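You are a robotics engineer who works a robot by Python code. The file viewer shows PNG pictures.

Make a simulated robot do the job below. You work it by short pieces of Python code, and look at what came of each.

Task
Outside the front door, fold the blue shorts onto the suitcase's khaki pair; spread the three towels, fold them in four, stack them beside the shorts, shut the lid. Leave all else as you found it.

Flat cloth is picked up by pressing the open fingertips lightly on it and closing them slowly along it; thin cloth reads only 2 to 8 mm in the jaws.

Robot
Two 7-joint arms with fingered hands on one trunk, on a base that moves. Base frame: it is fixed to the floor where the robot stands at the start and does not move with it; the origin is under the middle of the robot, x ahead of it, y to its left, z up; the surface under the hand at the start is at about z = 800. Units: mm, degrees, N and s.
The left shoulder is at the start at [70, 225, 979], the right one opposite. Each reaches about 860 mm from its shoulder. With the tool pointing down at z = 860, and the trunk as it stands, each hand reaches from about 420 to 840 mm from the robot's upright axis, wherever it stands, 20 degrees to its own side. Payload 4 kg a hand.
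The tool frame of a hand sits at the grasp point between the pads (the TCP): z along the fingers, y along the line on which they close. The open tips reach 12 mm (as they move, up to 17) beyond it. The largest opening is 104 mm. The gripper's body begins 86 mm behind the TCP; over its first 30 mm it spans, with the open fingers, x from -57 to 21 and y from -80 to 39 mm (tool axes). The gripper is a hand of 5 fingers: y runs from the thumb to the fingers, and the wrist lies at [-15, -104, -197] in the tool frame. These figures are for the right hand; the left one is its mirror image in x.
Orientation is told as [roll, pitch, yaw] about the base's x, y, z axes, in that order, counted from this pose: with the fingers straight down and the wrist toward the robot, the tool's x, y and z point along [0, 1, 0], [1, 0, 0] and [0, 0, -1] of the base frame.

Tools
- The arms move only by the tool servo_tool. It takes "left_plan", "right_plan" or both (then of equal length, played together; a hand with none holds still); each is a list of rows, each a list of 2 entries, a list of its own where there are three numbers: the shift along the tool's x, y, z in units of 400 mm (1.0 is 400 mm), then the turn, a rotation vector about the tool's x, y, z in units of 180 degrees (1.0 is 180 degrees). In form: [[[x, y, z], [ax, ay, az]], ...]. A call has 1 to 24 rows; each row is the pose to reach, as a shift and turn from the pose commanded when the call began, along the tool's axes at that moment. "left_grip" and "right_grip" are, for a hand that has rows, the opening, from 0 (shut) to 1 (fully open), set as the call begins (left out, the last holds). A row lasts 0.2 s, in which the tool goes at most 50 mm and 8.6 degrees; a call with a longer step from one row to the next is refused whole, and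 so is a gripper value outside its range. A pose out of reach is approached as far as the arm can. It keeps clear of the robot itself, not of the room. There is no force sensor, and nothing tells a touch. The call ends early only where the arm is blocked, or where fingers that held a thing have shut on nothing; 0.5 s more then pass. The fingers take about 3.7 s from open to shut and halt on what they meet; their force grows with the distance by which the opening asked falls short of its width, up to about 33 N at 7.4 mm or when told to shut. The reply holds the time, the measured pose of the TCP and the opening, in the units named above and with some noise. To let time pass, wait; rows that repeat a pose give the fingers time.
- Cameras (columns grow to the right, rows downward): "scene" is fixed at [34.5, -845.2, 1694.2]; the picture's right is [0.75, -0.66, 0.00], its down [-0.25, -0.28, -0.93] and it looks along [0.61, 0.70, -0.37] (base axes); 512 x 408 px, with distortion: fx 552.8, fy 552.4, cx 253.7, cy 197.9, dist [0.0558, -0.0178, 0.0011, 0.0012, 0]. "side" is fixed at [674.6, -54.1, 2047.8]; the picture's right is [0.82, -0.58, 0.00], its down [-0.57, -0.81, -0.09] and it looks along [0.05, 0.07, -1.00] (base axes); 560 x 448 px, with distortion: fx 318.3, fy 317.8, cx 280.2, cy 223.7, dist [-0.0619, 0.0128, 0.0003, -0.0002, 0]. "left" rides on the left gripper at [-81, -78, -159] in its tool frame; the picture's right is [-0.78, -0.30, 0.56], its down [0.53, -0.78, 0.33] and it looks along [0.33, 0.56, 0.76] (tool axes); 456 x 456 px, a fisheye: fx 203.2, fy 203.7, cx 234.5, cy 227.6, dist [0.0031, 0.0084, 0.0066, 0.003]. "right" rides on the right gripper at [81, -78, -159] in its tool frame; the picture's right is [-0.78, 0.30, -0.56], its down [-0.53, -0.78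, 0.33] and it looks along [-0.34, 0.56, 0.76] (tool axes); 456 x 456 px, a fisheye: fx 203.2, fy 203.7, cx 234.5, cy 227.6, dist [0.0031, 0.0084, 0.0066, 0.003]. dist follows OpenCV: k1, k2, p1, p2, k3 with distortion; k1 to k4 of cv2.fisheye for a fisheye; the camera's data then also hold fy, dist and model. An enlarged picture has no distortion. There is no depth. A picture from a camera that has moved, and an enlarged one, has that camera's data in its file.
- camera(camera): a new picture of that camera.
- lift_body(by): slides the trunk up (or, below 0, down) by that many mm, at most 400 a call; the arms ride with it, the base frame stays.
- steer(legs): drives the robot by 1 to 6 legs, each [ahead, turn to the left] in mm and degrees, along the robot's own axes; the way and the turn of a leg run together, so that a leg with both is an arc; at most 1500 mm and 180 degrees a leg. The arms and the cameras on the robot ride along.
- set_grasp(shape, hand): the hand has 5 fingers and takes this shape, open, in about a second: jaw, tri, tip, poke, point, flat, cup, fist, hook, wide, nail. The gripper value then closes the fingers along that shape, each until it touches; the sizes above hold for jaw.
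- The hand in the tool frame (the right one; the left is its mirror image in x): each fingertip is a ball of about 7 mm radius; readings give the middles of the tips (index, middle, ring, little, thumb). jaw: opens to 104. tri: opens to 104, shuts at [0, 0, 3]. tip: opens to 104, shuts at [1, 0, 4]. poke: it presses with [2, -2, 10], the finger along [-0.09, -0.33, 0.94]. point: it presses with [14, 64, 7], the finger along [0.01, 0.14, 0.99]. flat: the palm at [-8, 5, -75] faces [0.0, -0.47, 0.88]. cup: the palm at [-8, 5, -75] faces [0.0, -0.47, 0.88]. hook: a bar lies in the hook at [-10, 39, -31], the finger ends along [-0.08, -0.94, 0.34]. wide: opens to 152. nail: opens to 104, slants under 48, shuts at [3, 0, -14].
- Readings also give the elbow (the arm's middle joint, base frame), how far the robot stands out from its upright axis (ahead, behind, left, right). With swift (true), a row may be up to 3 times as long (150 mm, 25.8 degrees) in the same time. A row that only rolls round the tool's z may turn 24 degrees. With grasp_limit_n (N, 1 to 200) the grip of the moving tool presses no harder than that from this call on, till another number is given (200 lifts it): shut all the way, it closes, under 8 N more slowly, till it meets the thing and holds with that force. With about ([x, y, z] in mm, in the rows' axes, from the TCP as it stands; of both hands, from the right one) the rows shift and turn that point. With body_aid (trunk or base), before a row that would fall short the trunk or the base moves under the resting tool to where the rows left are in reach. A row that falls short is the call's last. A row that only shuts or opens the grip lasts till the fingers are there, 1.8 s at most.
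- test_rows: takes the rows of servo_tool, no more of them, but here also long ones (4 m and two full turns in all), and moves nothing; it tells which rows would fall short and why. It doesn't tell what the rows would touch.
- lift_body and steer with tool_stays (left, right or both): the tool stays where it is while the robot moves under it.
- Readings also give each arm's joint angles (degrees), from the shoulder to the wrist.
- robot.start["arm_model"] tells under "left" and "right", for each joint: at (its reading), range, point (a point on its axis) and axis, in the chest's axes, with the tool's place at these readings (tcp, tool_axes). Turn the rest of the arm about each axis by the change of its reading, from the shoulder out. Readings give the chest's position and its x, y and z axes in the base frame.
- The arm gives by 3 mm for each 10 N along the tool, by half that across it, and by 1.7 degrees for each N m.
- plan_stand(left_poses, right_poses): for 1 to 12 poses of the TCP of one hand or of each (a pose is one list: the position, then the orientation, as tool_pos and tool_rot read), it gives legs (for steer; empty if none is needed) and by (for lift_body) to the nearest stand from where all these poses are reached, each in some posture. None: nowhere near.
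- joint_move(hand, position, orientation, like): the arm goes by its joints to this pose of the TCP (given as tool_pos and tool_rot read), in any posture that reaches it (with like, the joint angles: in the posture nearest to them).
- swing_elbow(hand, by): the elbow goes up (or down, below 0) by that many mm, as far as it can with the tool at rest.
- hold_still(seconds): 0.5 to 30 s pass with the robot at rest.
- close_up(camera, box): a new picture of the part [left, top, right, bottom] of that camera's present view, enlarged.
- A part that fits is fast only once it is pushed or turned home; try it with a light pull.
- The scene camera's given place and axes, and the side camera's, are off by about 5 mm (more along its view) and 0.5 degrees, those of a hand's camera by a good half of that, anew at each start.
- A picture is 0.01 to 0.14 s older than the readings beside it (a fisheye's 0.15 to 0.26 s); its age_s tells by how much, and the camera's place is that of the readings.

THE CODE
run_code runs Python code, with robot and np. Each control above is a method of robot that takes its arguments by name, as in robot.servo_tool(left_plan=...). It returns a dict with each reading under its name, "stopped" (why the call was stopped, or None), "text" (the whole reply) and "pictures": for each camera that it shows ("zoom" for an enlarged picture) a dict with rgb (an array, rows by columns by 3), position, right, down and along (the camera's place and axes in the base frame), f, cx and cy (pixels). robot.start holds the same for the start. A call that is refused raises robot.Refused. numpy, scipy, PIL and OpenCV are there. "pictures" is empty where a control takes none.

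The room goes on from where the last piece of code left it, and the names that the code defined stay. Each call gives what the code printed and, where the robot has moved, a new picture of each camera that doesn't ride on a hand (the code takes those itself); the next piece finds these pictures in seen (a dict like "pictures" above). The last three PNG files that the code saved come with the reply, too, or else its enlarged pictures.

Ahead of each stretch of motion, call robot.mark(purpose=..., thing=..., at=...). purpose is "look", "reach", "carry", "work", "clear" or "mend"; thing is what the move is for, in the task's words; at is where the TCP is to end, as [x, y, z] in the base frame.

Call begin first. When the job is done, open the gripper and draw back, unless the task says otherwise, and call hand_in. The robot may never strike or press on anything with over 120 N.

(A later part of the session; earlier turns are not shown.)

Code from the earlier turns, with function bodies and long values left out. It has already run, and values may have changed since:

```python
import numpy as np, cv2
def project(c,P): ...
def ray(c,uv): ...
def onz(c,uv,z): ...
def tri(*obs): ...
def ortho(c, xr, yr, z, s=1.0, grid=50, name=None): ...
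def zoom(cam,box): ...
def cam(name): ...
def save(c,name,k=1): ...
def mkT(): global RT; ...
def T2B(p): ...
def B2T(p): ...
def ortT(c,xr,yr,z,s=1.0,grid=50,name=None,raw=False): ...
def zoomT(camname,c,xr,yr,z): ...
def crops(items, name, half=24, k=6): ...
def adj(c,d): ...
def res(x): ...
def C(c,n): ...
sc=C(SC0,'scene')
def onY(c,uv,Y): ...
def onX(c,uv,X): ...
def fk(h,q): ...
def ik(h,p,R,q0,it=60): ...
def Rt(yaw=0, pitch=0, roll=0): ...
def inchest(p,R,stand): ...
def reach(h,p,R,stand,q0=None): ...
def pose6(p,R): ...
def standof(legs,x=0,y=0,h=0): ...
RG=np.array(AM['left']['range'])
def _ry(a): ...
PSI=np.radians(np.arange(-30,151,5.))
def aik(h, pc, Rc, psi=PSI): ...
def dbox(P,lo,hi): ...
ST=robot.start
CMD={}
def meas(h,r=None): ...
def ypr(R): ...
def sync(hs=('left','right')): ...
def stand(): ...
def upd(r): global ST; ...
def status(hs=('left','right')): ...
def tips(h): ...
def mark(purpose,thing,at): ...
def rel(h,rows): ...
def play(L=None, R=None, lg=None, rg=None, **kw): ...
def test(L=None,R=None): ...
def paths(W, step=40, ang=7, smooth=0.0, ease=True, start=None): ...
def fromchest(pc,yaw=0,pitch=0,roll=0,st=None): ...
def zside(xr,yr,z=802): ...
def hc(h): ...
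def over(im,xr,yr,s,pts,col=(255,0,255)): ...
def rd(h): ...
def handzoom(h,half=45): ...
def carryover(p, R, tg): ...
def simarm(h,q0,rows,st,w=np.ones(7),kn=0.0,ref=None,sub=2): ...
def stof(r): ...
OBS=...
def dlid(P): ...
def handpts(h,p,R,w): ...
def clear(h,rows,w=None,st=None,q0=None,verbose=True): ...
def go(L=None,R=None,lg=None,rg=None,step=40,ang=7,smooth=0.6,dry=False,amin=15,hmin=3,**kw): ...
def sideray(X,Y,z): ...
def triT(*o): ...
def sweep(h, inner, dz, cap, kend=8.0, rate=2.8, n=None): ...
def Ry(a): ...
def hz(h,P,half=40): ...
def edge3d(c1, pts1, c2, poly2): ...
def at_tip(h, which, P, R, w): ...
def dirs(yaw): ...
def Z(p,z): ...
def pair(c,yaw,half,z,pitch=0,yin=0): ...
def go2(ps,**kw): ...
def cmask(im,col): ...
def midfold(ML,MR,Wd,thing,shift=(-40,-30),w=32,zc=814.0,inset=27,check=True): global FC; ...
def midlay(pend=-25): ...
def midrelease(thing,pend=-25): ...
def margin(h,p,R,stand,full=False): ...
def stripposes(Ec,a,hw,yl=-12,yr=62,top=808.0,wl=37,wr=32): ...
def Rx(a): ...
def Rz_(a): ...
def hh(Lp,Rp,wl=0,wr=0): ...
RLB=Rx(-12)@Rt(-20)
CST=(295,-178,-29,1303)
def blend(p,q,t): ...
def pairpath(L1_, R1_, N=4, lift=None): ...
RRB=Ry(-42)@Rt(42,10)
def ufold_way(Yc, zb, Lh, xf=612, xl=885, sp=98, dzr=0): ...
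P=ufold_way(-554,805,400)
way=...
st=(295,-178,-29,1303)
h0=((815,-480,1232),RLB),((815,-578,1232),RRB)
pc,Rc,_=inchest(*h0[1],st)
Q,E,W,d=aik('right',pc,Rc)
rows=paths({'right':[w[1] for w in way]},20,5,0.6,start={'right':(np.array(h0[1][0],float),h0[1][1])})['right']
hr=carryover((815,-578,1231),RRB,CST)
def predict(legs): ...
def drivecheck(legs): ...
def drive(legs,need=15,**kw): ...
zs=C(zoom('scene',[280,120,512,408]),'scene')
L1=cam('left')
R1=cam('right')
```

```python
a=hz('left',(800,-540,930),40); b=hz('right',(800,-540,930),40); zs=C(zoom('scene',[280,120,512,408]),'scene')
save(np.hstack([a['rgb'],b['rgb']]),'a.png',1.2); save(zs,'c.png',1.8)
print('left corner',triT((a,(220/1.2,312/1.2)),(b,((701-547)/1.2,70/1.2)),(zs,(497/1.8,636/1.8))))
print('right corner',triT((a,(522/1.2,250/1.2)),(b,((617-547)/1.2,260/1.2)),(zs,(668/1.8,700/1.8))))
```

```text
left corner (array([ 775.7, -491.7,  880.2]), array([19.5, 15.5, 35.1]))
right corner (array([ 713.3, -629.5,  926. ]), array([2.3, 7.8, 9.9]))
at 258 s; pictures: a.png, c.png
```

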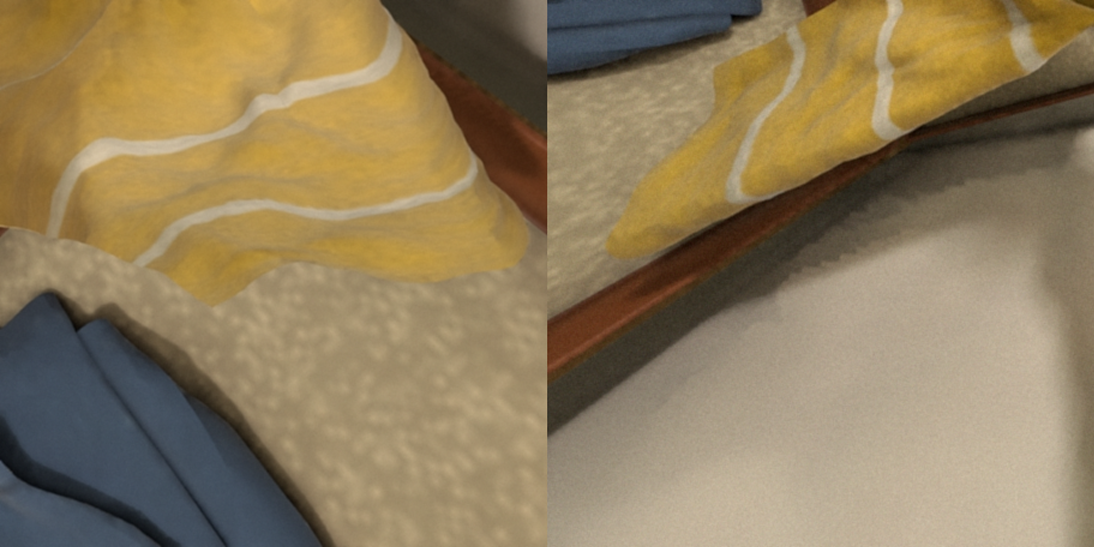

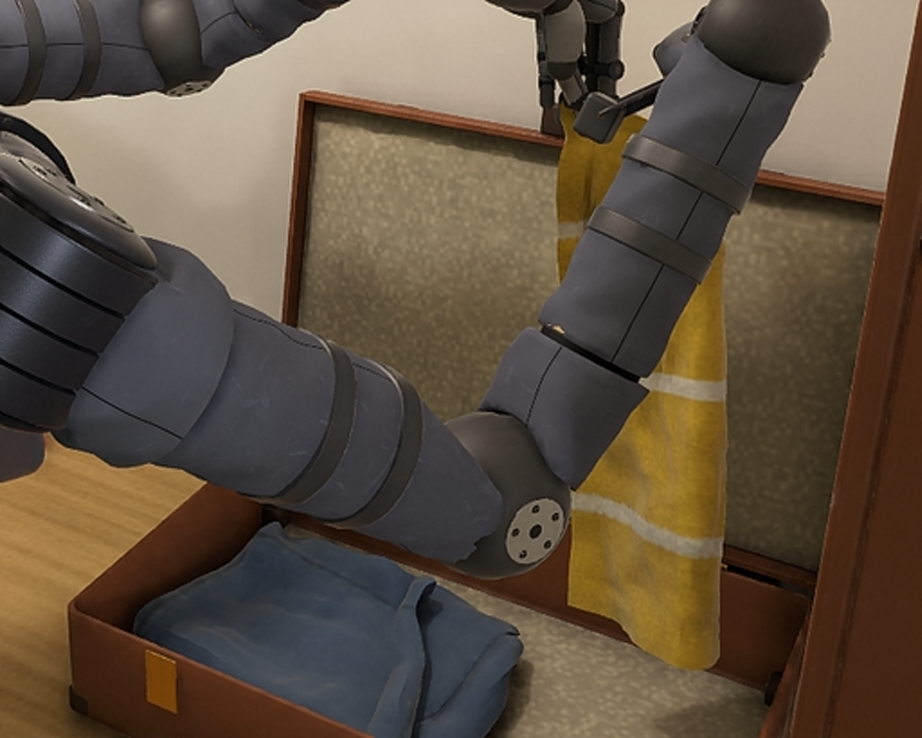

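```python
print('left corner',triT((a,(213/1.2,305/1.2)),(b,((715-547)/1.2,68/1.2)),(zs,(570/1.8,605/1.8))))
print('right corner',triT((a,(522/1.2,255/1.2)),(b,((612-547)/1.2,255/1.2)),(zs,(708/1.8,668/1.8))))
print('floor',triT((zs,(815/1.8,598/1.8)),sideray(909,-679,909)))
```

```text
left corner (array([ 782. , -511.1,  919.2]), array([2.6, 3.1, 3.5]))
right corner (array([ 714.5, -631.6,  954.7]), array([ 8.7,  6.5, 14.2]))
floor (array([ 910.8, -682.4,  911.7]), array([4.6, 4.6]))
at 258 s; pictures: none, as the robot has not moved
```

```python
sync(); mark('work','yellow towel',(815,-598,830))
go(L=[((888,-492,1335),Rz_(15)@RLB)],R=[((920,-585,1333),Rz_(5)@RRB)],step=12,ang=4,amin=10)
upd(robot.lift_body(by=-105)); sync(); status()
L=[((862,-497,1185),Rz_(10)@RLB),((760,-502,1130),RLB),((645,-503,1050),RLB)]; R=[((888,-591,1185),RRB),((772,-598,1132),RRB),((650,-599,1055),Ry(-35)@Rt(42,10))]
go(L=L,R=R,step=16,ang=4,amin=10); status()
save(C(zoom('scene',[280,220,512,408]),'scene'),'c.png',1.8)
ortT(zside((560,930),(-700,-420),810),(560,930),(-700,-420),810,2,50,'o1.png')
save(np.hstack([cam('left')['rgb'],cam('right')['rgb']]),'a.png',1.3)
```

```text
left arm clearance (176, 'lid', 0) hand (94, 'wallB', 9) joint margin 13 j 6 end elbow [773.0, -153.0, 1376.0]
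right arm clearance (33, 'wallR', 9) hand (74, 'wallR', 9) joint margin 22 j 2 end elbow [526.0, -552.0, 1279.0]
t 262.6 stand [296.3, -179.0, -28.8, 1305.5]
  left [883.4, -490.4, 1235.0] [-4.4, -4.5, -11.8] err [0.0, 0.0, 0.0] w 0.0 elbow [772.0, -140.0, 1295.0] q [87, 10, -64, 78, 39, -98, 82]
  right [913.6, -579.9, 1235.2] [50.3, -21.4, -29.2] err [0.0, 0.0, 0.0] w 0.0 elbow [496.0, -596.0, 1188.0] q [66, 9, -20, 67, 61, -72, -59]
left arm clearance (155, 'lid', 9) hand (63, 'lid', 0) joint margin 12 j 6 end elbow [729.0, -165.0, 1172.0]
right arm clearance (34, 'wallR', 21) hand (47, 'lid', 0) joint margin 25 j 4 end elbow [235.0, -609.0, 1042.0]
t 267.5 stand [296.0, -179.2, -28.8, 1304.2]
  left [644.3, -501.3, 1050.7] [-19.1, -4.0, -11.4] err [-0.7, 1.7, 0.7] w 0.0 elbow [728.0, -165.0, 1170.0] q [66, 3, -82, 107, 24, -104, 103]
  right [649.1, -598.4, 1055.1] [43.5, -16.2, -23.6] err [-0.9, 0.6, 0.1] w 0.0 elbow [221.0, -630.0, 1059.0] q [14, 39, -7, 119, 69, -67, -49]
at 268 s; pictures: scene, side, c.png, o1.png, a.png
```

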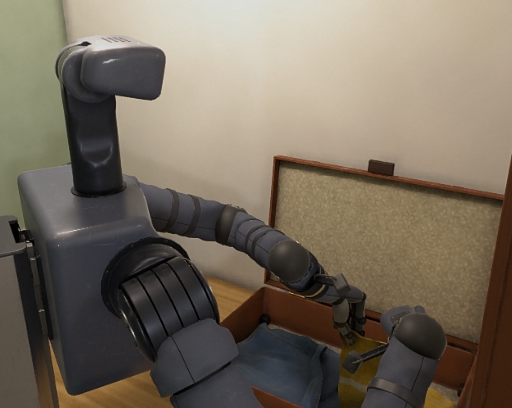

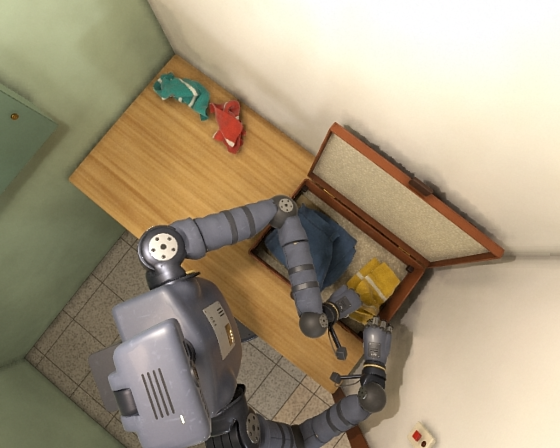

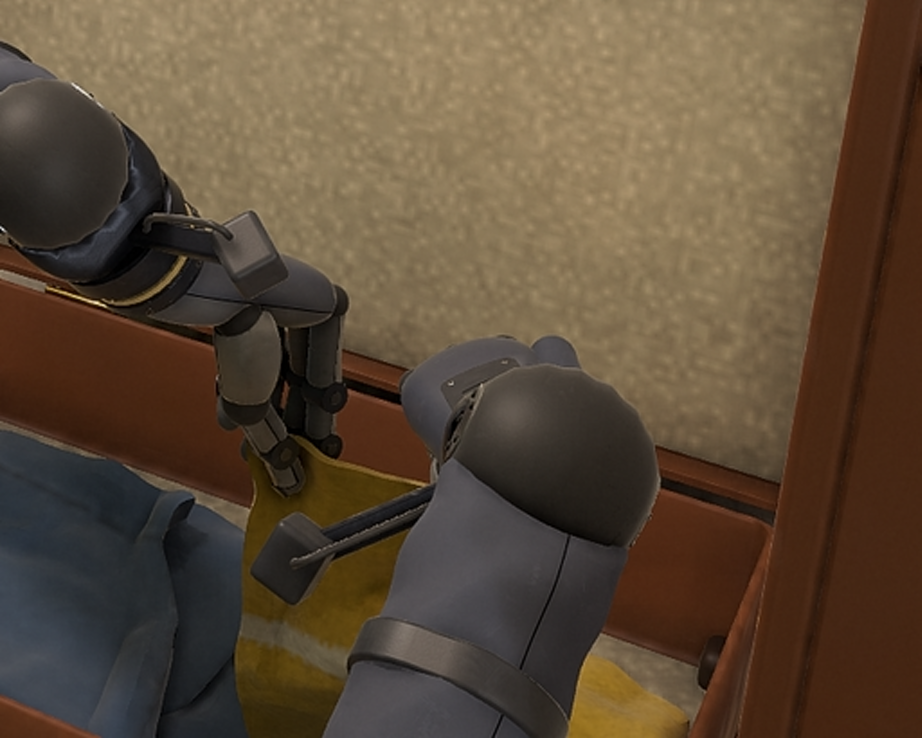

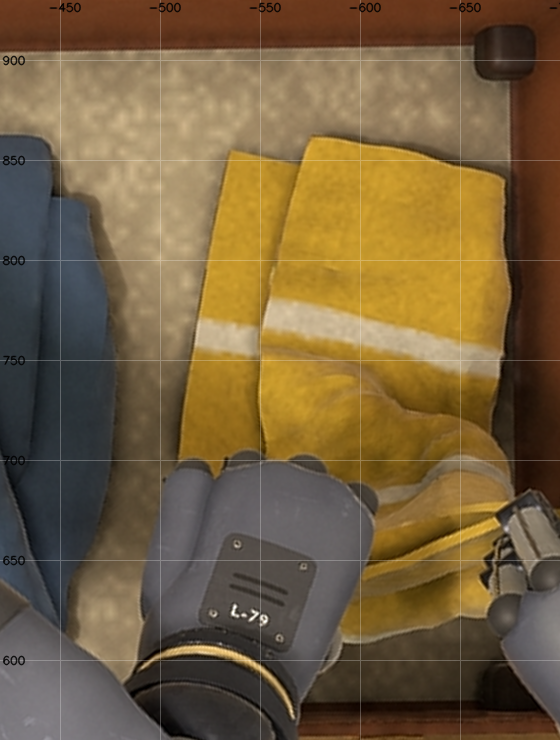

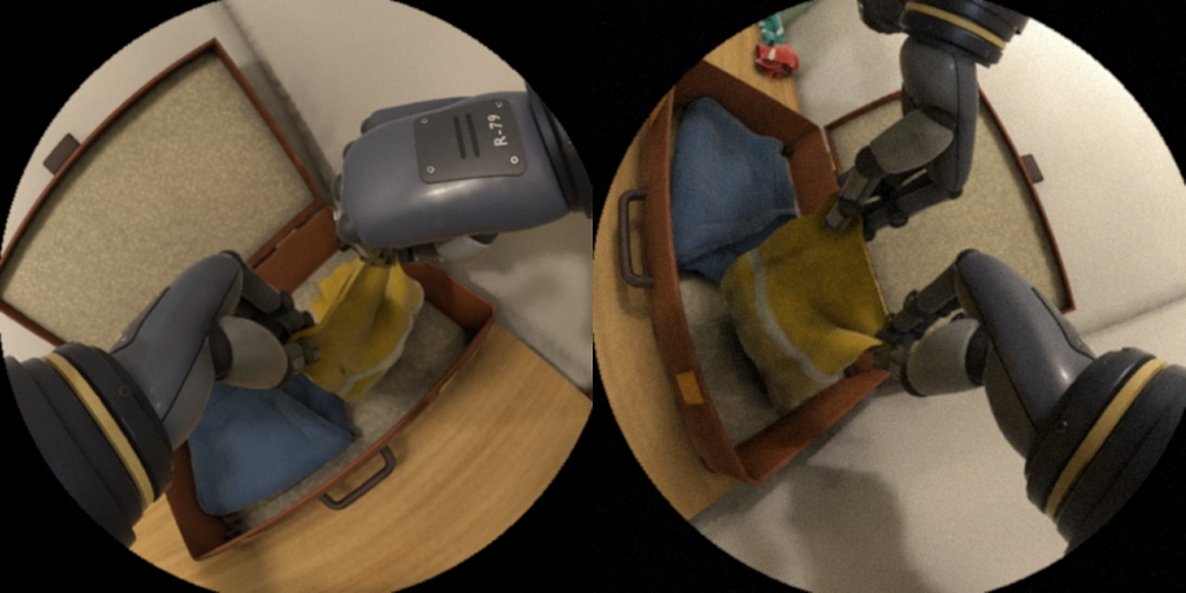

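```python
pL=meas('left')[0]
save(ortT(zside((590,720),(-640,-470),1050),(590,720),(-640,-470),1050,5,20),'o1.png')
save(np.hstack([hz('right',pL+[0,-20,-10],40)['rgb'],handzoom('left',70)['rgb']]),'a.png',1.3)
uv=project(sc,T2B(pL)); save(zoom('scene',[uv[0]-30,uv[1]-30,uv[0]+45,uv[1]+45]),'c.png',1.4)
```

```text
at 268 s; pictures: o1.png, a.png, c.png
```

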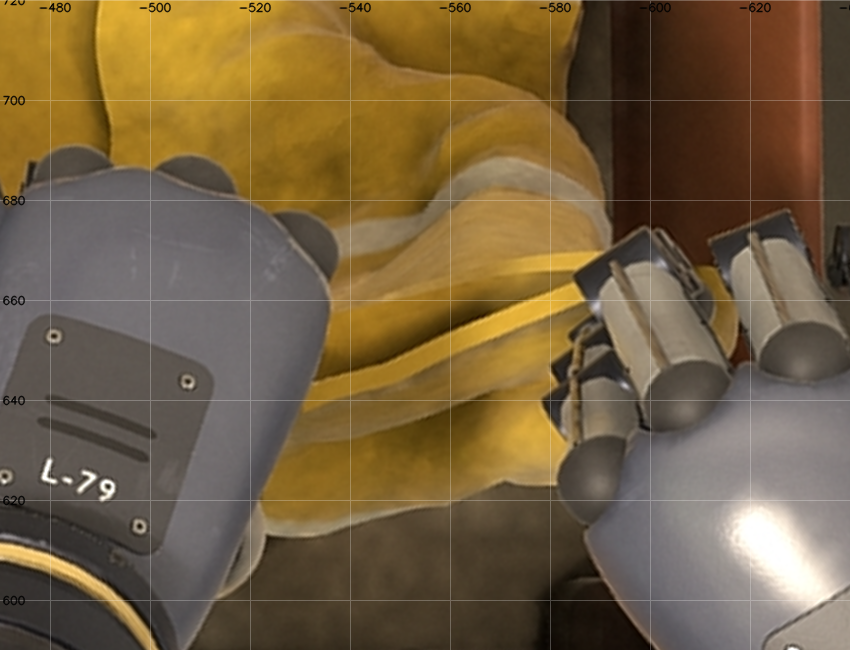

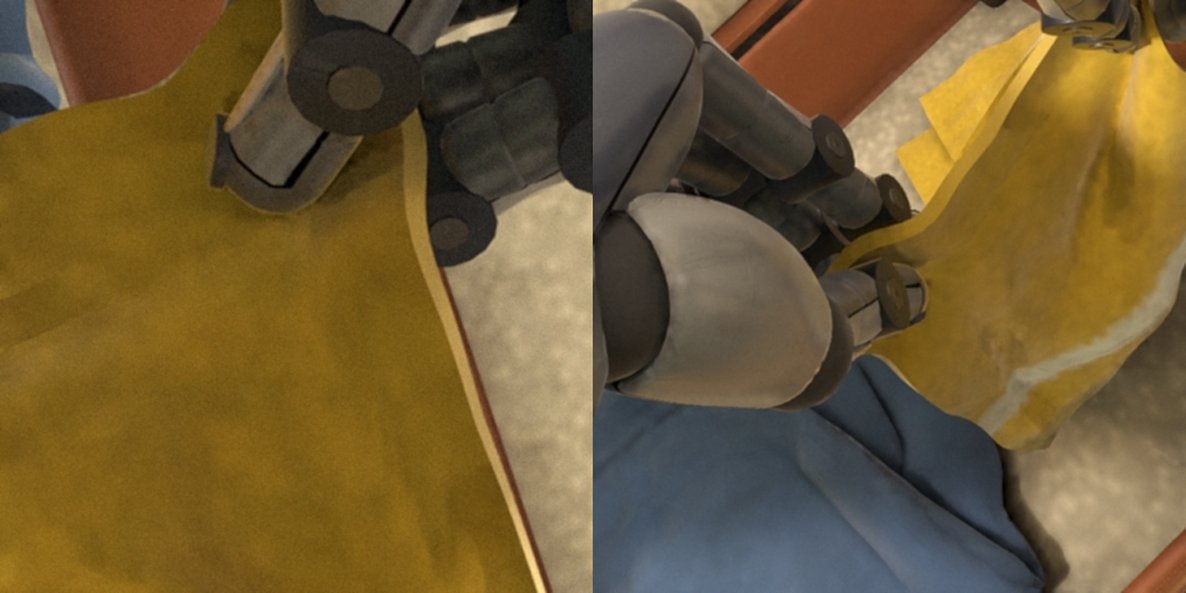

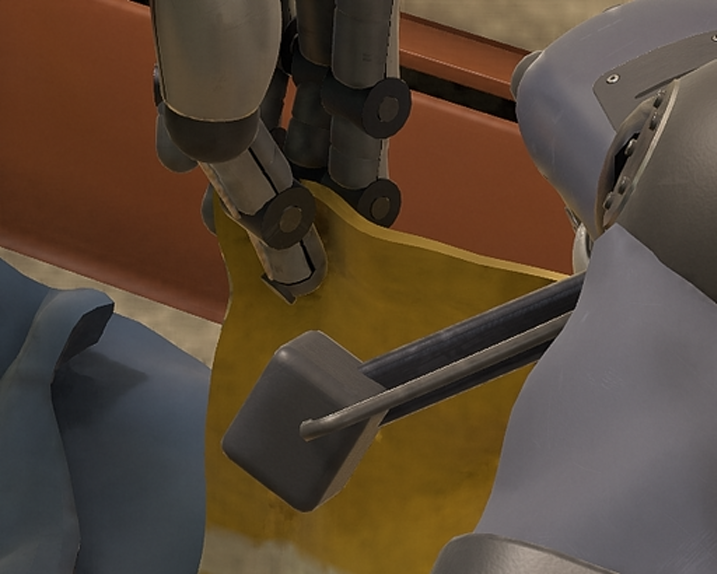

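```python
import inspect
status()
```

```text
t 267.5 stand [296.0, -179.2, -28.8, 1304.2]
  left [644.3, -501.3, 1050.7] [-19.1, -4.0, -11.4] err [-0.7, 1.7, 0.7] w 0.0 elbow [728.0, -165.0, 1170.0] q [66, 3, -82, 107, 24, -104, 103]
  right [649.1, -598.4, 1055.1] [43.5, -16.2, -23.6] err [-0.9, 0.6, 0.1] w 0.0 elbow [221.0, -630.0, 1059.0] q [14, 39, -7, 119, 69, -67, -49]
at 268 s; pictures: none, as the robot has not moved
```

```python
print(OBS)
s1=zside((500,1020),(-740,-100),850); save(s1,'a.png')
c=cam('scene'); save(c,'b.png',2)
L=cam('left'); Rr=cam('right'); save(np.hstack([L['rgb'],Rr['rgb']]),'c.png',2)
```

```text
{'table': ((328, -740, 760), (1025, 645, 800)), 'front': ((567, -686, 800), (577, -138, 909)), 'back': ((904, -686, 800), (914, -138, 909)), 'cleft': ((567, -147, 800), (914, -137, 909)), 'cright': ((567, -686, 800), (914, -676, 909)), 'wallB': ((1025, -800, 0), (1200, 800, 2500)), 'wallL': ((-950, 645, 0), (1200, 800, 2500)), 'wallR': ((290, -950, 0), (1200, -745, 2500)), 'box': ((0, 533, 1153), (517, 700, 1900))}
at 268 s; pictures: a.png, b.png, c.png
```

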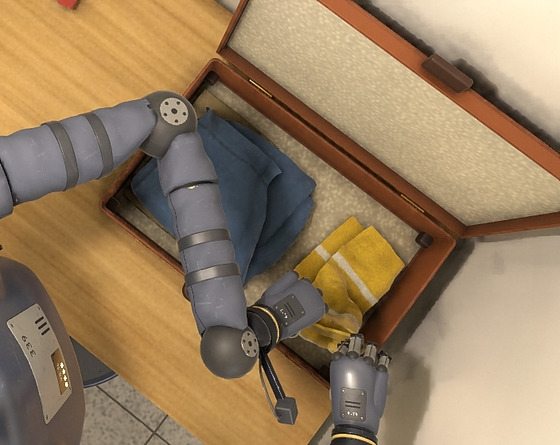

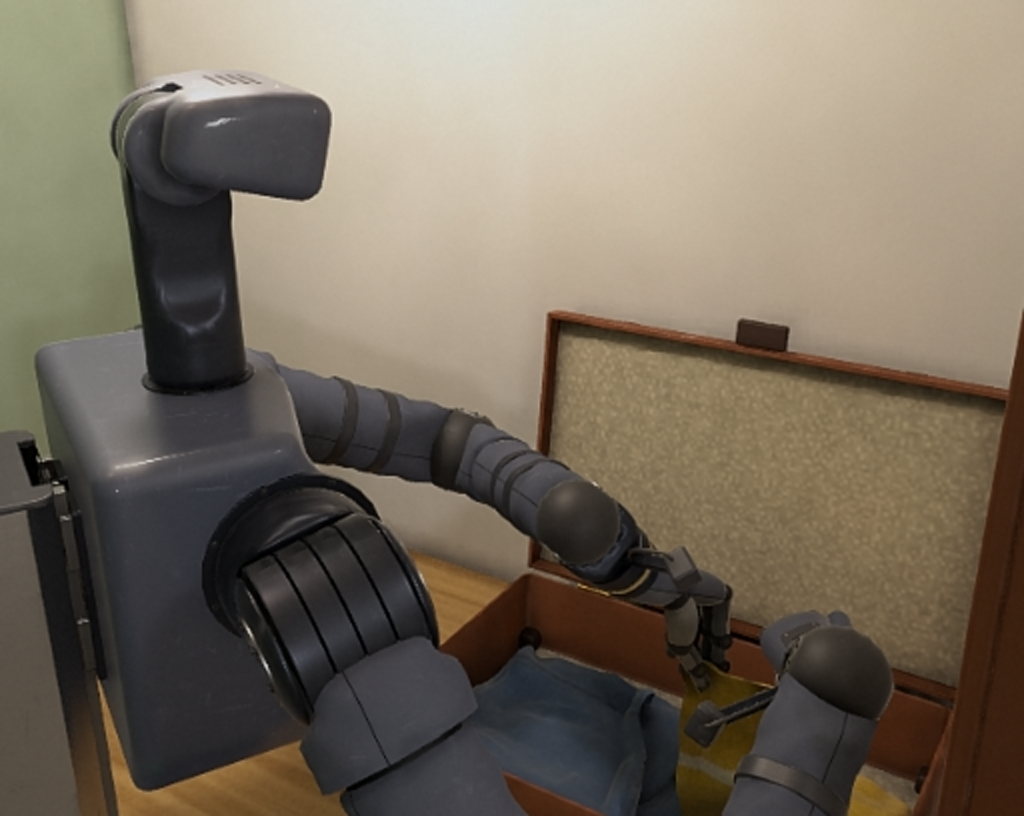

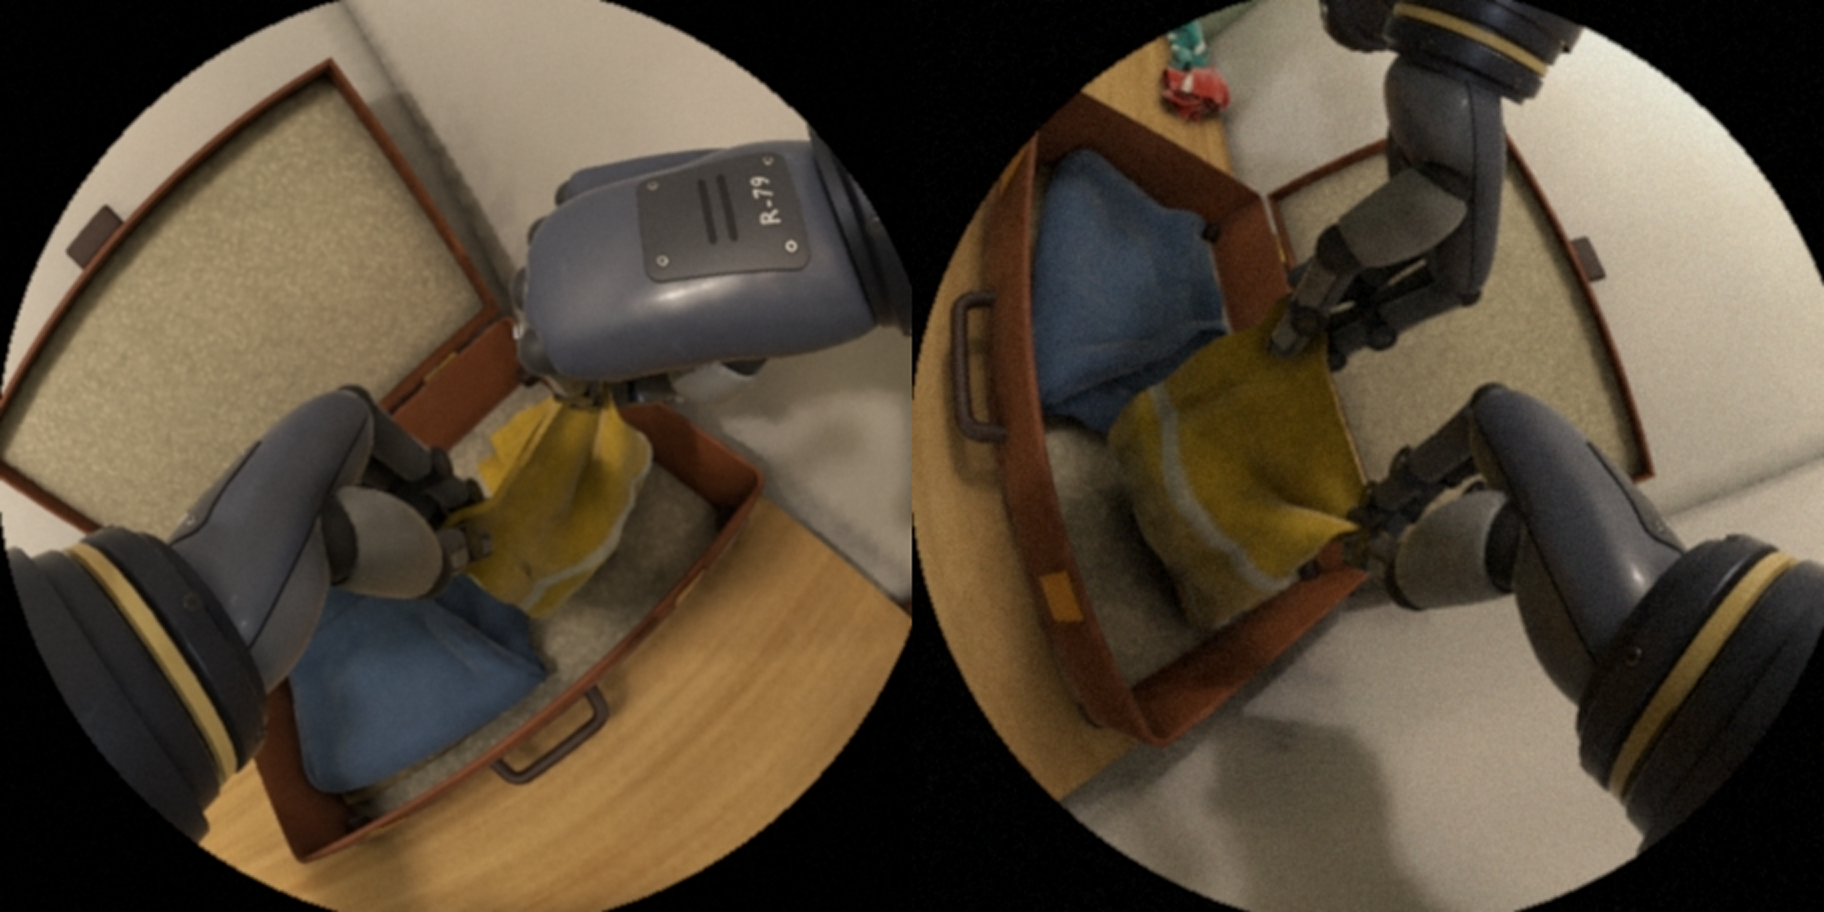

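```python
print(ST['text'][:1800])
print(RG)
c=cam('side'); save(c,'a.png',2)
z=hz('left',(700,-590,900),90); save(z,'b.png',2)
```

```text
time: 267.5
left_tool_pos: [757.5, -304.3, 1050.7]
left_tool_rot: [-11.4, -4.0, -3.1]
left_gripper_width: 0.0
left_shape: jaw
left_fingertips: [[-6.3, 9.0, 5.3], [12.1, 3.0, 5.1], [26.5, -0.5, 0.1], [42.8, 2.0, -12.2], [-0.5, -5.0, 2.4]]
left_joint angles: [65.5, 2.6, -81.9, 107.3, 24.5, -104.1, 102.8]
left_elbow: [745.0, 42.0, 1170.0]
right_tool_pos: [788.9, -396.3, 1055.1]
right_tool_rot: [-23.6, -16.2, 59.5]
right_gripper_width: 0.0
right_shape: jaw
right_fingertips: [[6.0, 5.4, 5.5], [-10.2, 6.3, 5.5], [-27.6, -0.5, -0.5], [-43.3, 2.3, -13.2], [2.1, -9.9, 2.5]]
right_joint angles: [14.0, 39.1, -6.8, 118.8, 69.3, -66.8, -49.1]
right_elbow: [386.0, -545.0, 1059.0]
left joints allow a turn about the tool's z of: [90.0, -70.0]
right joints allow a turn about the tool's z of: [90.0, -190.0]
trunk travel left (down, up): [-799.0, 141.0]
robot x, y, heading: [332.8, -89.8, -12.8]
stands out: [550.0, 270.0, 310.0, 510.0]
chest position: [333.9, -90.7, 1304.2]
chest axes: [[0.9752, -0.2214, 0.0], [0.2214, 0.9752, 0.0003], [0.0, -0.0003, 1.0]]
[[ -66.  170.]
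 [ -23.  147.]
 [-147.  147.]
 [   2.  144.]
 [-164.  164.]
 [-115.  115.]
 [-172.  172.]]
at 268 s; pictures: a.png, b.png
```

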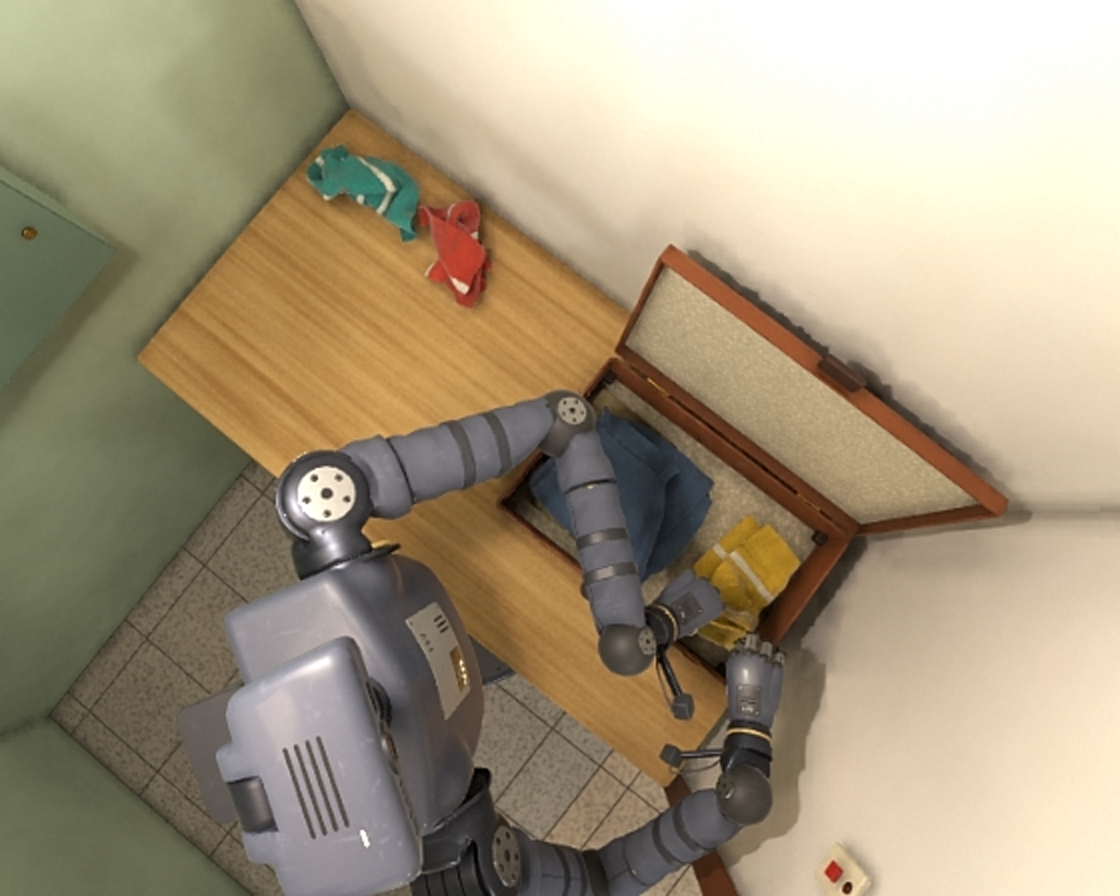

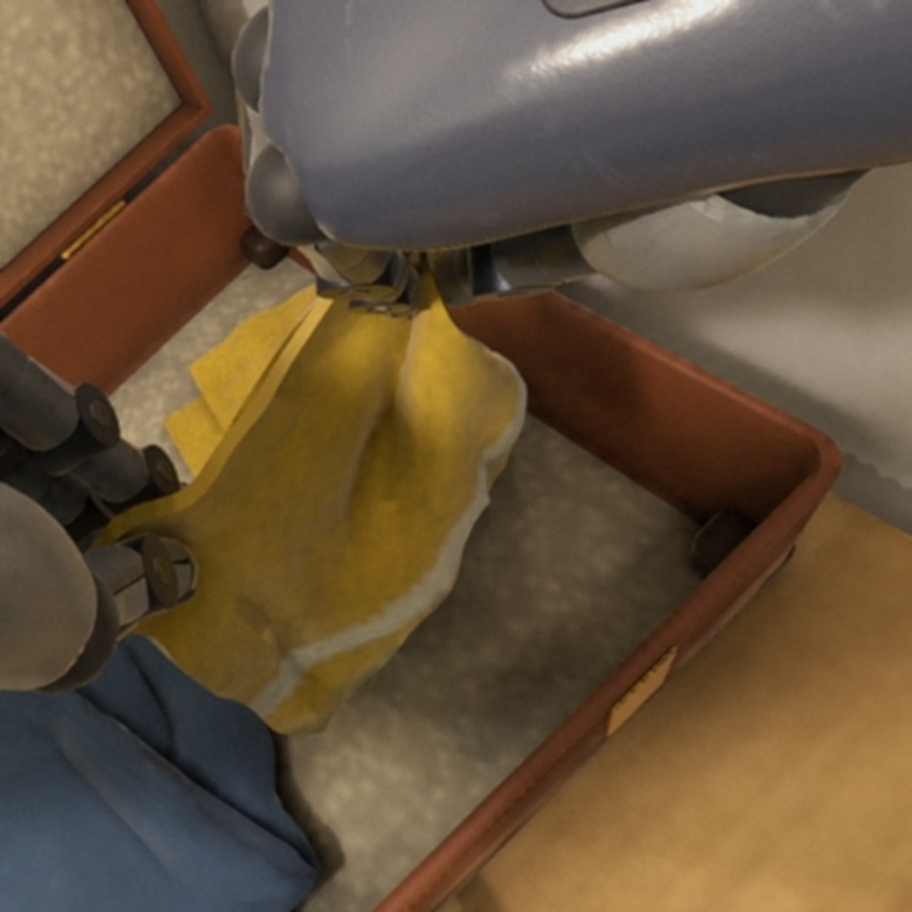

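```python
K=stand(); Wst=predict([[-192,40]]); print(np.round(Wst))
RL0=CMD['left'][1]; RR0=CMD['right'][1]
for zc in (1304,1434):
    st=(K[0],K[1],K[2],zc)
    print('lift',zc,margin('left',np.array([650,-470,1360.]),RL0,st,True),margin('right',np.array([655,-567,1364.]),RR0,st,True))
a=50;n,e=dirs(a); M=np.array([590,160,0.])
def lp(s,z,pl=0,tilt=-35,a=a,M=M):
    n,e=dirs(a); c=Z(M+s*n,z); Rz=Rz_(a)
    return (c-52*e,Rz@Rx(-12)@Rt(-20,pl)),(c+52*e+[0,0,3],Rz@Ry(tilt)@Rt(42,10))
for zc in (1304,1434):
  st=(Wst[0],Wst[1],Wst[2],zc)
  for s,z in ((218,1360),(218,1230),(0,1020),(-215,828)):
    Lp,Rp=lp(s,z); print(zc,s,z,margin('left',*Lp,st,True),margin('right',*Rp,st,True),hh(Lp,Rp))
```

```text
[ 110. -150.   11. 1304.]
lift 1304 (19.5, {'q': [133.0, 9.0, -90.0, 99.0, 91.0, -87.0, 104.0], 'psi': 120, 'ok': [90.0, 150.0], 'E': [693.0, -101.0, 1528.0], 'd': 445, 'cm': 121, 'rm': 277}) (8.4, {'q': [161.0, 54.0, -139.0, 112.0, 140.0, -35.0, -41.0], 'psi': 110, 'ok': [20.0, 110.0], 'E': [194.0, -677.0, 1491.0], 'd': 391, 'cm': 205, 'rm': 28})
lift 1434 (18.8, {'q': [112.0, 9.0, -89.0, 112.0, 70.0, -93.0, 116.0], 'psi': 105, 'ok': [85.0, 150.0], 'E': [748.0, -136.0, 1556.0], 'd': 391, 'cm': 91, 'rm': 222}) (14.6, {'q': [43.0, 25.0, -2.0, 123.0, 67.0, -100.0, -29.0], 'psi': 20, 'ok': [10.0, 30.0], 'E': [374.0, -639.0, 1231.0], 'd': 339, 'cm': 186, 'rm': 51})
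1304 218 1360 (40.2, {'q': [125.0, 50.0, -104.0, 67.0, 89.0, -71.0, 39.0], 'psi': 90, 'ok': [-30.0, 120.0], 'E': [273.0, 357.0, 1428.0], 'd': 555, 'cm': 275, 'rm': 121}) (-99, None) 41
1304 218 1230 (34.6, {'q': [76.0, 53.0, -48.0, 81.0, 57.0, -80.0, 40.0], 'psi': 60, 'ok': [-30.0, 115.0], 'E': [289.0, 374.0, 1267.0], 'd': 513, 'cm': 293, 'rm': 104}) (-99, None) 41
1304 0 1020 (16.4, {'q': [10.0, 10.0, 2.0, 128.0, 6.0, -96.0, 25.0], 'psi': 10, 'ok': [-5.0, 115.0], 'E': [199.0, 156.0, 988.0], 'd': 319, 'cm': 84, 'rm': 173}) (20.4, {'q': [72.0, 10.0, -89.0, 85.0, 47.0, -32.0, 3.0], 'psi': 80, 'ok': [25.0, 140.0], 'E': [536.0, -336.0, 1202.0], 'd': 498, 'cm': 175, 'rm': 218}) 41
1304 -215 828 (5.3, {'q': [-27.0, 13.0, -29.0, 124.0, -30.0, -61.0, 60.0], 'psi': -5, 'ok': [-20.0, 105.0], 'E': [-8.0, 124.0, 1008.0], 'd': 336, 'cm': 16, 'rm': 160}) (29.5, {'q': [55.0, 31.0, -113.0, 105.0, -24.0, -29.0, 59.0], 'psi': 90, 'ok': [-10.0, 120.0], 'E': [484.0, -462.0, 1131.0], 'd': 420, 'cm': 88, 'rm': 95}) 41
1434 218 1360 (34.6, {'q': [76.0, 53.0, -48.0, 81.0, 57.0, -80.0, 40.0], 'psi': 60, 'ok': [-30.0, 115.0], 'E': [289.0, 374.0, 1397.0], 'd': 513, 'cm': 293, 'rm': 104}) (-99, None) 41
1434 218 1230 (40.7, {'q': [49.0, 47.0, -27.0, 84.0, 43.0, -74.0, 36.0], 'psi': 50, 'ok': [-30.0, 120.0], 'E': [274.0, 349.0, 1295.0], 'd': 502, 'cm': 267, 'rm': 129}) (-99, None) 41
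1434 0 1020 (29.6, {'q': [-2.0, 20.0, -7.0, 114.0, 6.0, -69.0, 38.0], 'psi': 25, 'ok': [-5.0, 125.0], 'E': [122.0, 194.0, 1123.0], 'd': 381, 'cm': 110, 'rm': 285}) (16.2, {'q': [58.0, 6.0, -91.0, 70.0, 40.0, -19.0, -3.0], 'psi': 75, 'ok': [20.0, 125.0], 'E': [501.0, -318.0, 1260.0], 'd': 547, 'cm': 139, 'rm': 231}) 41
1434 -215 828 (38.4, {'q': [4.0, 33.0, -72.0, 97.0, -32.0, -63.0, 111.0], 'psi': 40, 'ok': [-30.0, 105.0], 'E': [128.0, 247.0, 1147.0], 'd': 454, 'cm': 115, 'rm': 160}) (31.7, {'q': [17.0, 22.0, -72.0, 77.0, 28.0, -6.0, -29.0], 'psi': 50, 'ok': [-15.0, 120.0], 'E': [339.0, -445.0, 1137.0], 'd': 526, 'cm': 116, 'rm': 95}) 41
at 268 s; pictures: none, as the robot has not moved
```

```python
legs=[[-175,61]]; Wst=predict(legs); print(np.round(Wst))
a=45; M=np.array([585,150,0.])
for zc in (1304,1370,1434):
  st=(Wst[0],Wst[1],Wst[2],zc)
  for s,z in ((218,1360),(218,1230),(0,1020),(-215,828)):
    Lp,Rp=lp(s,z,a=a,M=M); print(zc,s,z,margin('left',*Lp,st,True),margin('right',*Rp,st,True),hh(Lp,Rp))
# what the pose over the far end is, seen from the present stand
st=(Wst[0],Wst[1],Wst[2],1434)
for s in (0,100,218):
    Lp,Rp=lp(s,1360,a=a,M=M); cl=carryover(*Lp,st); cr=carryover(*Rp,st); print(s,cl[0].round(),ypr(cl[1]),cr[0].round(),ypr(cr[1]))
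```

```text
[ 129. -184.   32. 1304.]
1304 218 1360 (4.8, {'q': [99.0, -4.0, 10.0, 27.0, 3.0, -86.0, -0.0], 'psi': -10, 'ok': [-15.0, 140.0], 'E': [352.0, 198.0, 1376.0], 'd': 631, 'cm': 164, 'rm': 147}) (0.8, {'q': [106.0, -9.0, -60.0, 16.0, 77.0, -56.0, -37.0], 'psi': 65, 'ok': None, 'E': [533.0, -115.0, 1402.0], 'd': 639, 'cm': 143, 'rm': 264}) 41
1304 218 1230 (23.2, {'q': [81.0, 14.0, -38.0, 51.0, 46.0, -78.0, 18.0], 'psi': 40, 'ok': [-5.0, 140.0], 'E': [305.0, 271.0, 1270.0], 'd': 595, 'cm': 201, 'rm': 147}) (14.6, {'q': [97.0, 5.0, -88.0, 43.0, 86.0, -40.0, -19.0], 'psi': 90, 'ok': [30.0, 145.0], 'E': [589.0, -168.0, 1345.0], 'd': 609, 'cm': 178, 'rm': 264}) 41
1304 0 1020 (31.9, {'q': [34.0, 26.0, -36.0, 112.0, 26.0, -82.0, 42.0], 'psi': 40, 'ok': [0.0, 130.0], 'E': [151.0, 252.0, 1061.0], 'd': 391, 'cm': 144, 'rm': 240}) (35.9, {'q': [45.0, 28.0, -59.0, 108.0, 23.0, -56.0, 8.0], 'psi': 55, 'ok': [5.0, 135.0], 'E': [568.0, -338.0, 1100.0], 'd': 408, 'cm': 146, 'rm': 136}) 41
1304 -215 828 (9.7, {'q': [63.0, 28.0, -129.0, 120.0, -7.0, -74.0, 126.0], 'psi': 95, 'ok': [-25.0, 110.0], 'E': [212.0, 302.0, 1155.0], 'd': 354, 'cm': 29, 'rm': 164}) (17.2, {'q': [-10.0, 32.0, -46.0, 117.0, -15.0, -34.0, 7.0], 'psi': 30, 'ok': [-20.0, 110.0], 'E': [365.0, -495.0, 1019.0], 'd': 367, 'cm': 52, 'rm': 126}) 41
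1370 218 1360 (15.8, {'q': [87.0, 7.0, -24.0, 43.0, 35.0, -84.0, 11.0], 'psi': 25, 'ok': [-10.0, 140.0], 'E': [330.0, 245.0, 1373.0], 'd': 609, 'cm': 189, 'rm': 147}) (10.0, {'q': [98.0, 0.0, -72.0, 36.0, 78.0, -50.0, -25.0], 'psi': 75, 'ok': [40.0, 145.0], 'E': [575.0, -150.0, 1424.0], 'd': 621, 'cm': 169, 'rm': 264}) 41
1370 218 1230 (27.4, {'q': [76.0, 18.0, -47.0, 55.0, 52.0, -69.0, 22.0], 'psi': 50, 'ok': [-5.0, 140.0], 'E': [285.0, 286.0, 1309.0], 'd': 586, 'cm': 207, 'rm': 147}) (15.8, {'q': [91.0, 6.0, -90.0, 46.0, 81.0, -34.0, -15.0], 'psi': 90, 'ok': [30.0, 145.0], 'E': [595.0, -173.0, 1377.0], 'd': 604, 'cm': 183, 'rm': 264}) 41
1370 0 1020 (37.0, {'q': [30.0, 29.0, -43.0, 107.0, 23.0, -70.0, 45.0], 'psi': 45, 'ok': [0.0, 130.0], 'E': [127.0, 254.0, 1122.0], 'd': 413, 'cm': 140, 'rm': 226}) (42.0, {'q': [56.0, 32.0, -83.0, 102.0, 14.0, -43.0, 31.0], 'psi': 75, 'ok': [0.0, 135.0], 'E': [598.0, -342.0, 1211.0], 'd': 434, 'cm': 161, 'rm': 220}) 41
1370 -215 828 (22.6, {'q': [-14.0, 19.0, -41.0, 108.0, -17.0, -47.0, 50.0], 'psi': 10, 'ok': [-25.0, 110.0], 'E': [-34.0, 92.0, 1059.0], 'd': 411, 'cm': 68, 'rm': 164}) (31.8, {'q': [-6.0, 32.0, -53.0, 104.0, -30.0, -26.0, 26.0], 'psi': 35, 'ok': [-20.0, 110.0], 'E': [380.0, -482.0, 1082.0], 'd': 426, 'cm': 96, 'rm': 126}) 41
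1434 218 1360 (23.2, {'q': [81.0, 14.0, -38.0, 51.0, 46.0, -78.0, 18.0], 'psi': 40, 'ok': [-5.0, 140.0], 'E': [305.0, 271.0, 1400.0], 'd': 595, 'cm': 201, 'rm': 147}) (14.6, {'q': [97.0, 5.0, -88.0, 43.0, 86.0, -40.0, -19.0], 'psi': 90, 'ok': [30.0, 145.0], 'E': [589.0, -168.0, 1475.0], 'd': 609, 'cm': 178, 'rm': 264}) 41
1434 218 1230 (28.0, {'q': [70.0, 18.0, -47.0, 56.0, 50.0, -64.0, 21.0], 'psi': 50, 'ok': [-5.0, 140.0], 'E': [277.0, 282.0, 1339.0], 'd': 585, 'cm': 201, 'rm': 147}) (15.4, {'q': [86.0, 5.0, -91.0, 45.0, 77.0, -29.0, -14.0], 'psi': 90, 'ok': [30.0, 140.0], 'E': [593.0, -171.0, 1408.0], 'd': 606, 'cm': 181, 'rm': 264}) 41
1434 0 1020 (44.2, {'q': [36.0, 34.0, -60.0, 100.0, 21.0, -56.0, 58.0], 'psi': 60, 'ok': [-5.0, 130.0], 'E': [124.0, 282.0, 1212.0], 'd': 443, 'cm': 153, 'rm': 196}) (39.7, {'q': [55.0, 30.0, -91.0, 94.0, 3.0, -36.0, 43.0], 'psi': 80, 'ok': [0.0, 130.0], 'E': [592.0, -331.0, 1264.0], 'd': 466, 'cm': 158, 'rm': 228}) 41
1434 -215 828 (35.7, {'q': [3.0, 27.0, -66.0, 94.0, -26.0, -44.0, 83.0], 'psi': 35, 'ok': [-25.0, 110.0], 'E': [18.0, 172.0, 1134.0], 'd': 468, 'cm': 107, 'rm': 164}) (42.1, {'q': [11.0, 33.0, -78.0, 89.0, -56.0, -30.0, 68.0], 'psi': 55, 'ok': [-20.0, 115.0], 'E': [444.0, -445.0, 1152.0], 'd': 485, 'cm': 131, 'rm': 126}) 41
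0 [ 824. -366. 1360.] [-35.6  -4.1 -11.3] [ 795. -466. 1363.] [ 27.3 -16.1 -23.5]
100 [ 920. -393. 1360.] [-35.6  -4.1 -11.3] [ 891. -493. 1363.] [ 27.3 -16.1 -23.5]
218 [1033. -426. 1360.] [-35.6  -4.1 -11.3] [1004. -526. 1363.] [ 27.3 -16.1 -23.5]
at 268 s; pictures: none, as the robot has not moved
```

```python
mark('mend','yellow towel',(700,-470,1362))
upd(robot.lift_body(by=130)); sync(); status()
Lw=[(np.array([672,-488,1290.]),RL0),(np.array([710,-430,1362.]),Rz_(-8)@RL0)]
Rw=[(np.array([674,-588,1294.]),RR0),(np.array([698,-532,1365.]),Rz_(-8)@RR0)]
print(hh(Lw[-1],Rw[-1]))
go(L=Lw,R=Rw,step=30,dry=True)
```

```text
t 269.8 stand [296.3, -179.3, -28.8, 1434.2]
  left [644.5, -501.6, 1179.2] [-19.1, -4.0, -11.4] err [0.0, 0.0, 0.0] w 0.0 elbow [729.0, -165.0, 1302.0] q [66, 3, -82, 107, 25, -104, 103]
  right [649.3, -598.4, 1184.3] [43.5, -16.1, -23.5] err [0.0, 0.0, 0.0] w 0.0 elbow [221.0, -628.0, 1188.0] q [14, 39, -7, 119, 69, -67, -49]
39
left arm clearance (189, 'wallB', 8) hand (205, 'wallR', 0) joint margin 4 j 6 end elbow [781.0, -106.0, 1388.0]
right arm clearance (24, 'wallR', 6) hand (71, 'wallR', 0) joint margin 20 j 4 end elbow [379.0, -663.0, 1265.0]
ok 9 rows
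at 270 s; pictures: scene, side
```

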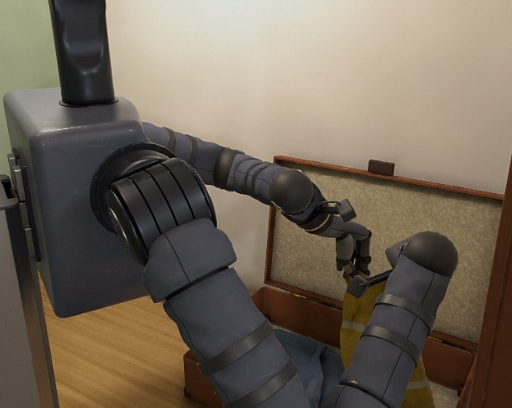

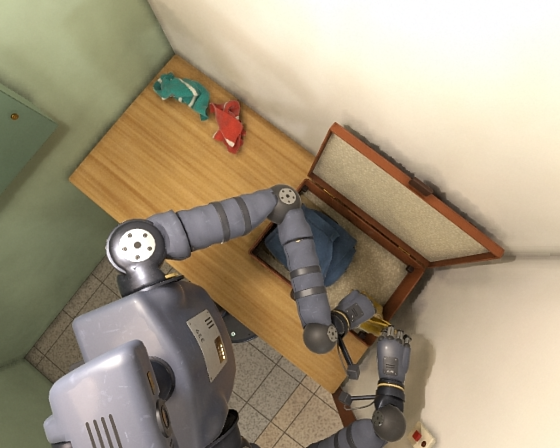

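```python
Lw=[(np.array([690,-478,1275.]),Rx(-2)@RL0),(np.array([735,-410,1362.]),Rz_(-8)@Ry(-6)@RL0)]
Rw=[(np.array([690,-578,1279.]),RR0),(np.array([722,-512,1365.]),Rz_(-8)@RR0)]
go(L=Lw,R=Rw,step=30,dry=True)
o=paths({'left':Lw,'right':Rw},30,7,0.6); k=len(o['left'])//2
r=play(o['left'][:k],o['right'][:k]); status()
E=B2T(ST['right_elbow'])
a_,b_,_=clear('right',o['right'][k:])
if a_>=20 and not r.get('stopped'):
    play(o['left'][k:],o['right'][k:]); status()
```

```text
left arm clearance (181, 'wallB', 8) hand (207, 'wallR', 0) joint margin 8 j 6 end elbow [789.0, -73.0, 1395.0]
right arm clearance (35, 'wallR', 4) hand (73, 'wallR', 0) joint margin 23 j 4 end elbow [406.0, -646.0, 1265.0]
ok 9 rows
t 271.8 stand [296.8, -178.3, -28.8, 1434.5]
  left [686.9, -479.1, 1267.5] [-19.6, -4.9, -12.9] err [0.7, -0.4, 0.9] w 0.0 elbow [770.0, -136.0, 1390.0] q [82, 11, -80, 112, 41, -101, 105]
  right [687.1, -577.5, 1271.1] [43.6, -16.1, -23.6] err [0.9, 0.9, 0.4] w 0.0 elbow [299.0, -653.0, 1216.0] q [32, 36, -13, 119, 67, -77, -37]
right arm clearance (36, 'wallR', 1) hand (104, 'wallR', 0) joint margin 23 j 4 end elbow [406.0, -646.0, 1265.0]
t 273.3 stand [296.0, -179.8, -28.8, 1434.4]
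  left [735.0, -413.3, 1363.8] [-28.3, -9.6, -9.1] err [0.0, -3.3, 1.8] w 0.0 elbow [794.0, -56.0, 1442.0] q [90, 25, -70, 120, 52, -100, 88]
  right [722.9, -512.1, 1364.9] [35.5, -15.9, -23.6] err [0.9, -0.1, -0.1] w 0.0 elbow [408.0, -646.0, 1266.0] q [53, 25, -24, 121, 54, -90, -13]
at 273 s; pictures: scene, side
```

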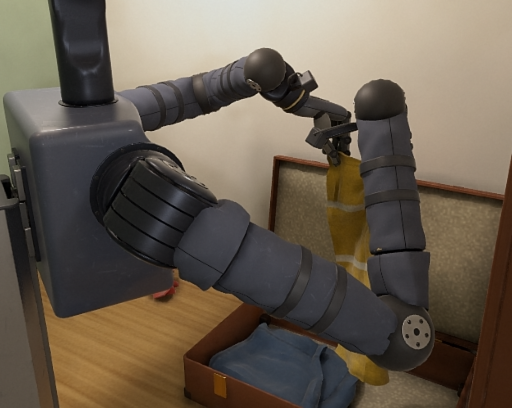

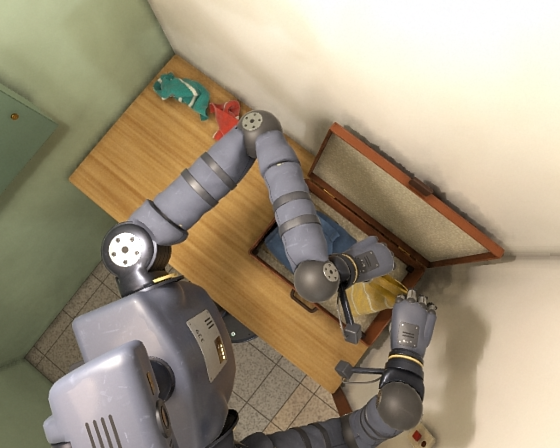

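```python
mark('mend','yellow towel',(618,-20,1363))
drive([[-175,61]]); status()
c=cam('scene'); L=cam('left'); Rr=cam('right'); save(np.hstack([L['rgb'],Rr['rgb']]),'c.png',2)
```

```text
drive ends [129.0, -185.0, 32.0, 1434.0] clearance {'left': (166, 0, np.float64(1.0)), 'right': (65, 0, np.float64(0.1))}
t 276.6 stand [127.4, -184.1, 32.7, 1434.4]
  left [541.9, 89.4, 1363.3] [33.2, -9.7, -8.9] err [0.0, 0.0, 0.0] w 0.0 elbow [256.0, 312.0, 1442.0] q [90, 25, -70, 120, 52, -100, 88]
  right [622.7, 31.8, 1364.6] [97.0, -16.1, -23.5] err [0.0, 0.0, 0.0] w 0.0 elbow [588.0, -310.0, 1265.0] q [53, 25, -24, 121, 54, -90, -13]
at 277 s; pictures: scene, side, c.png
```

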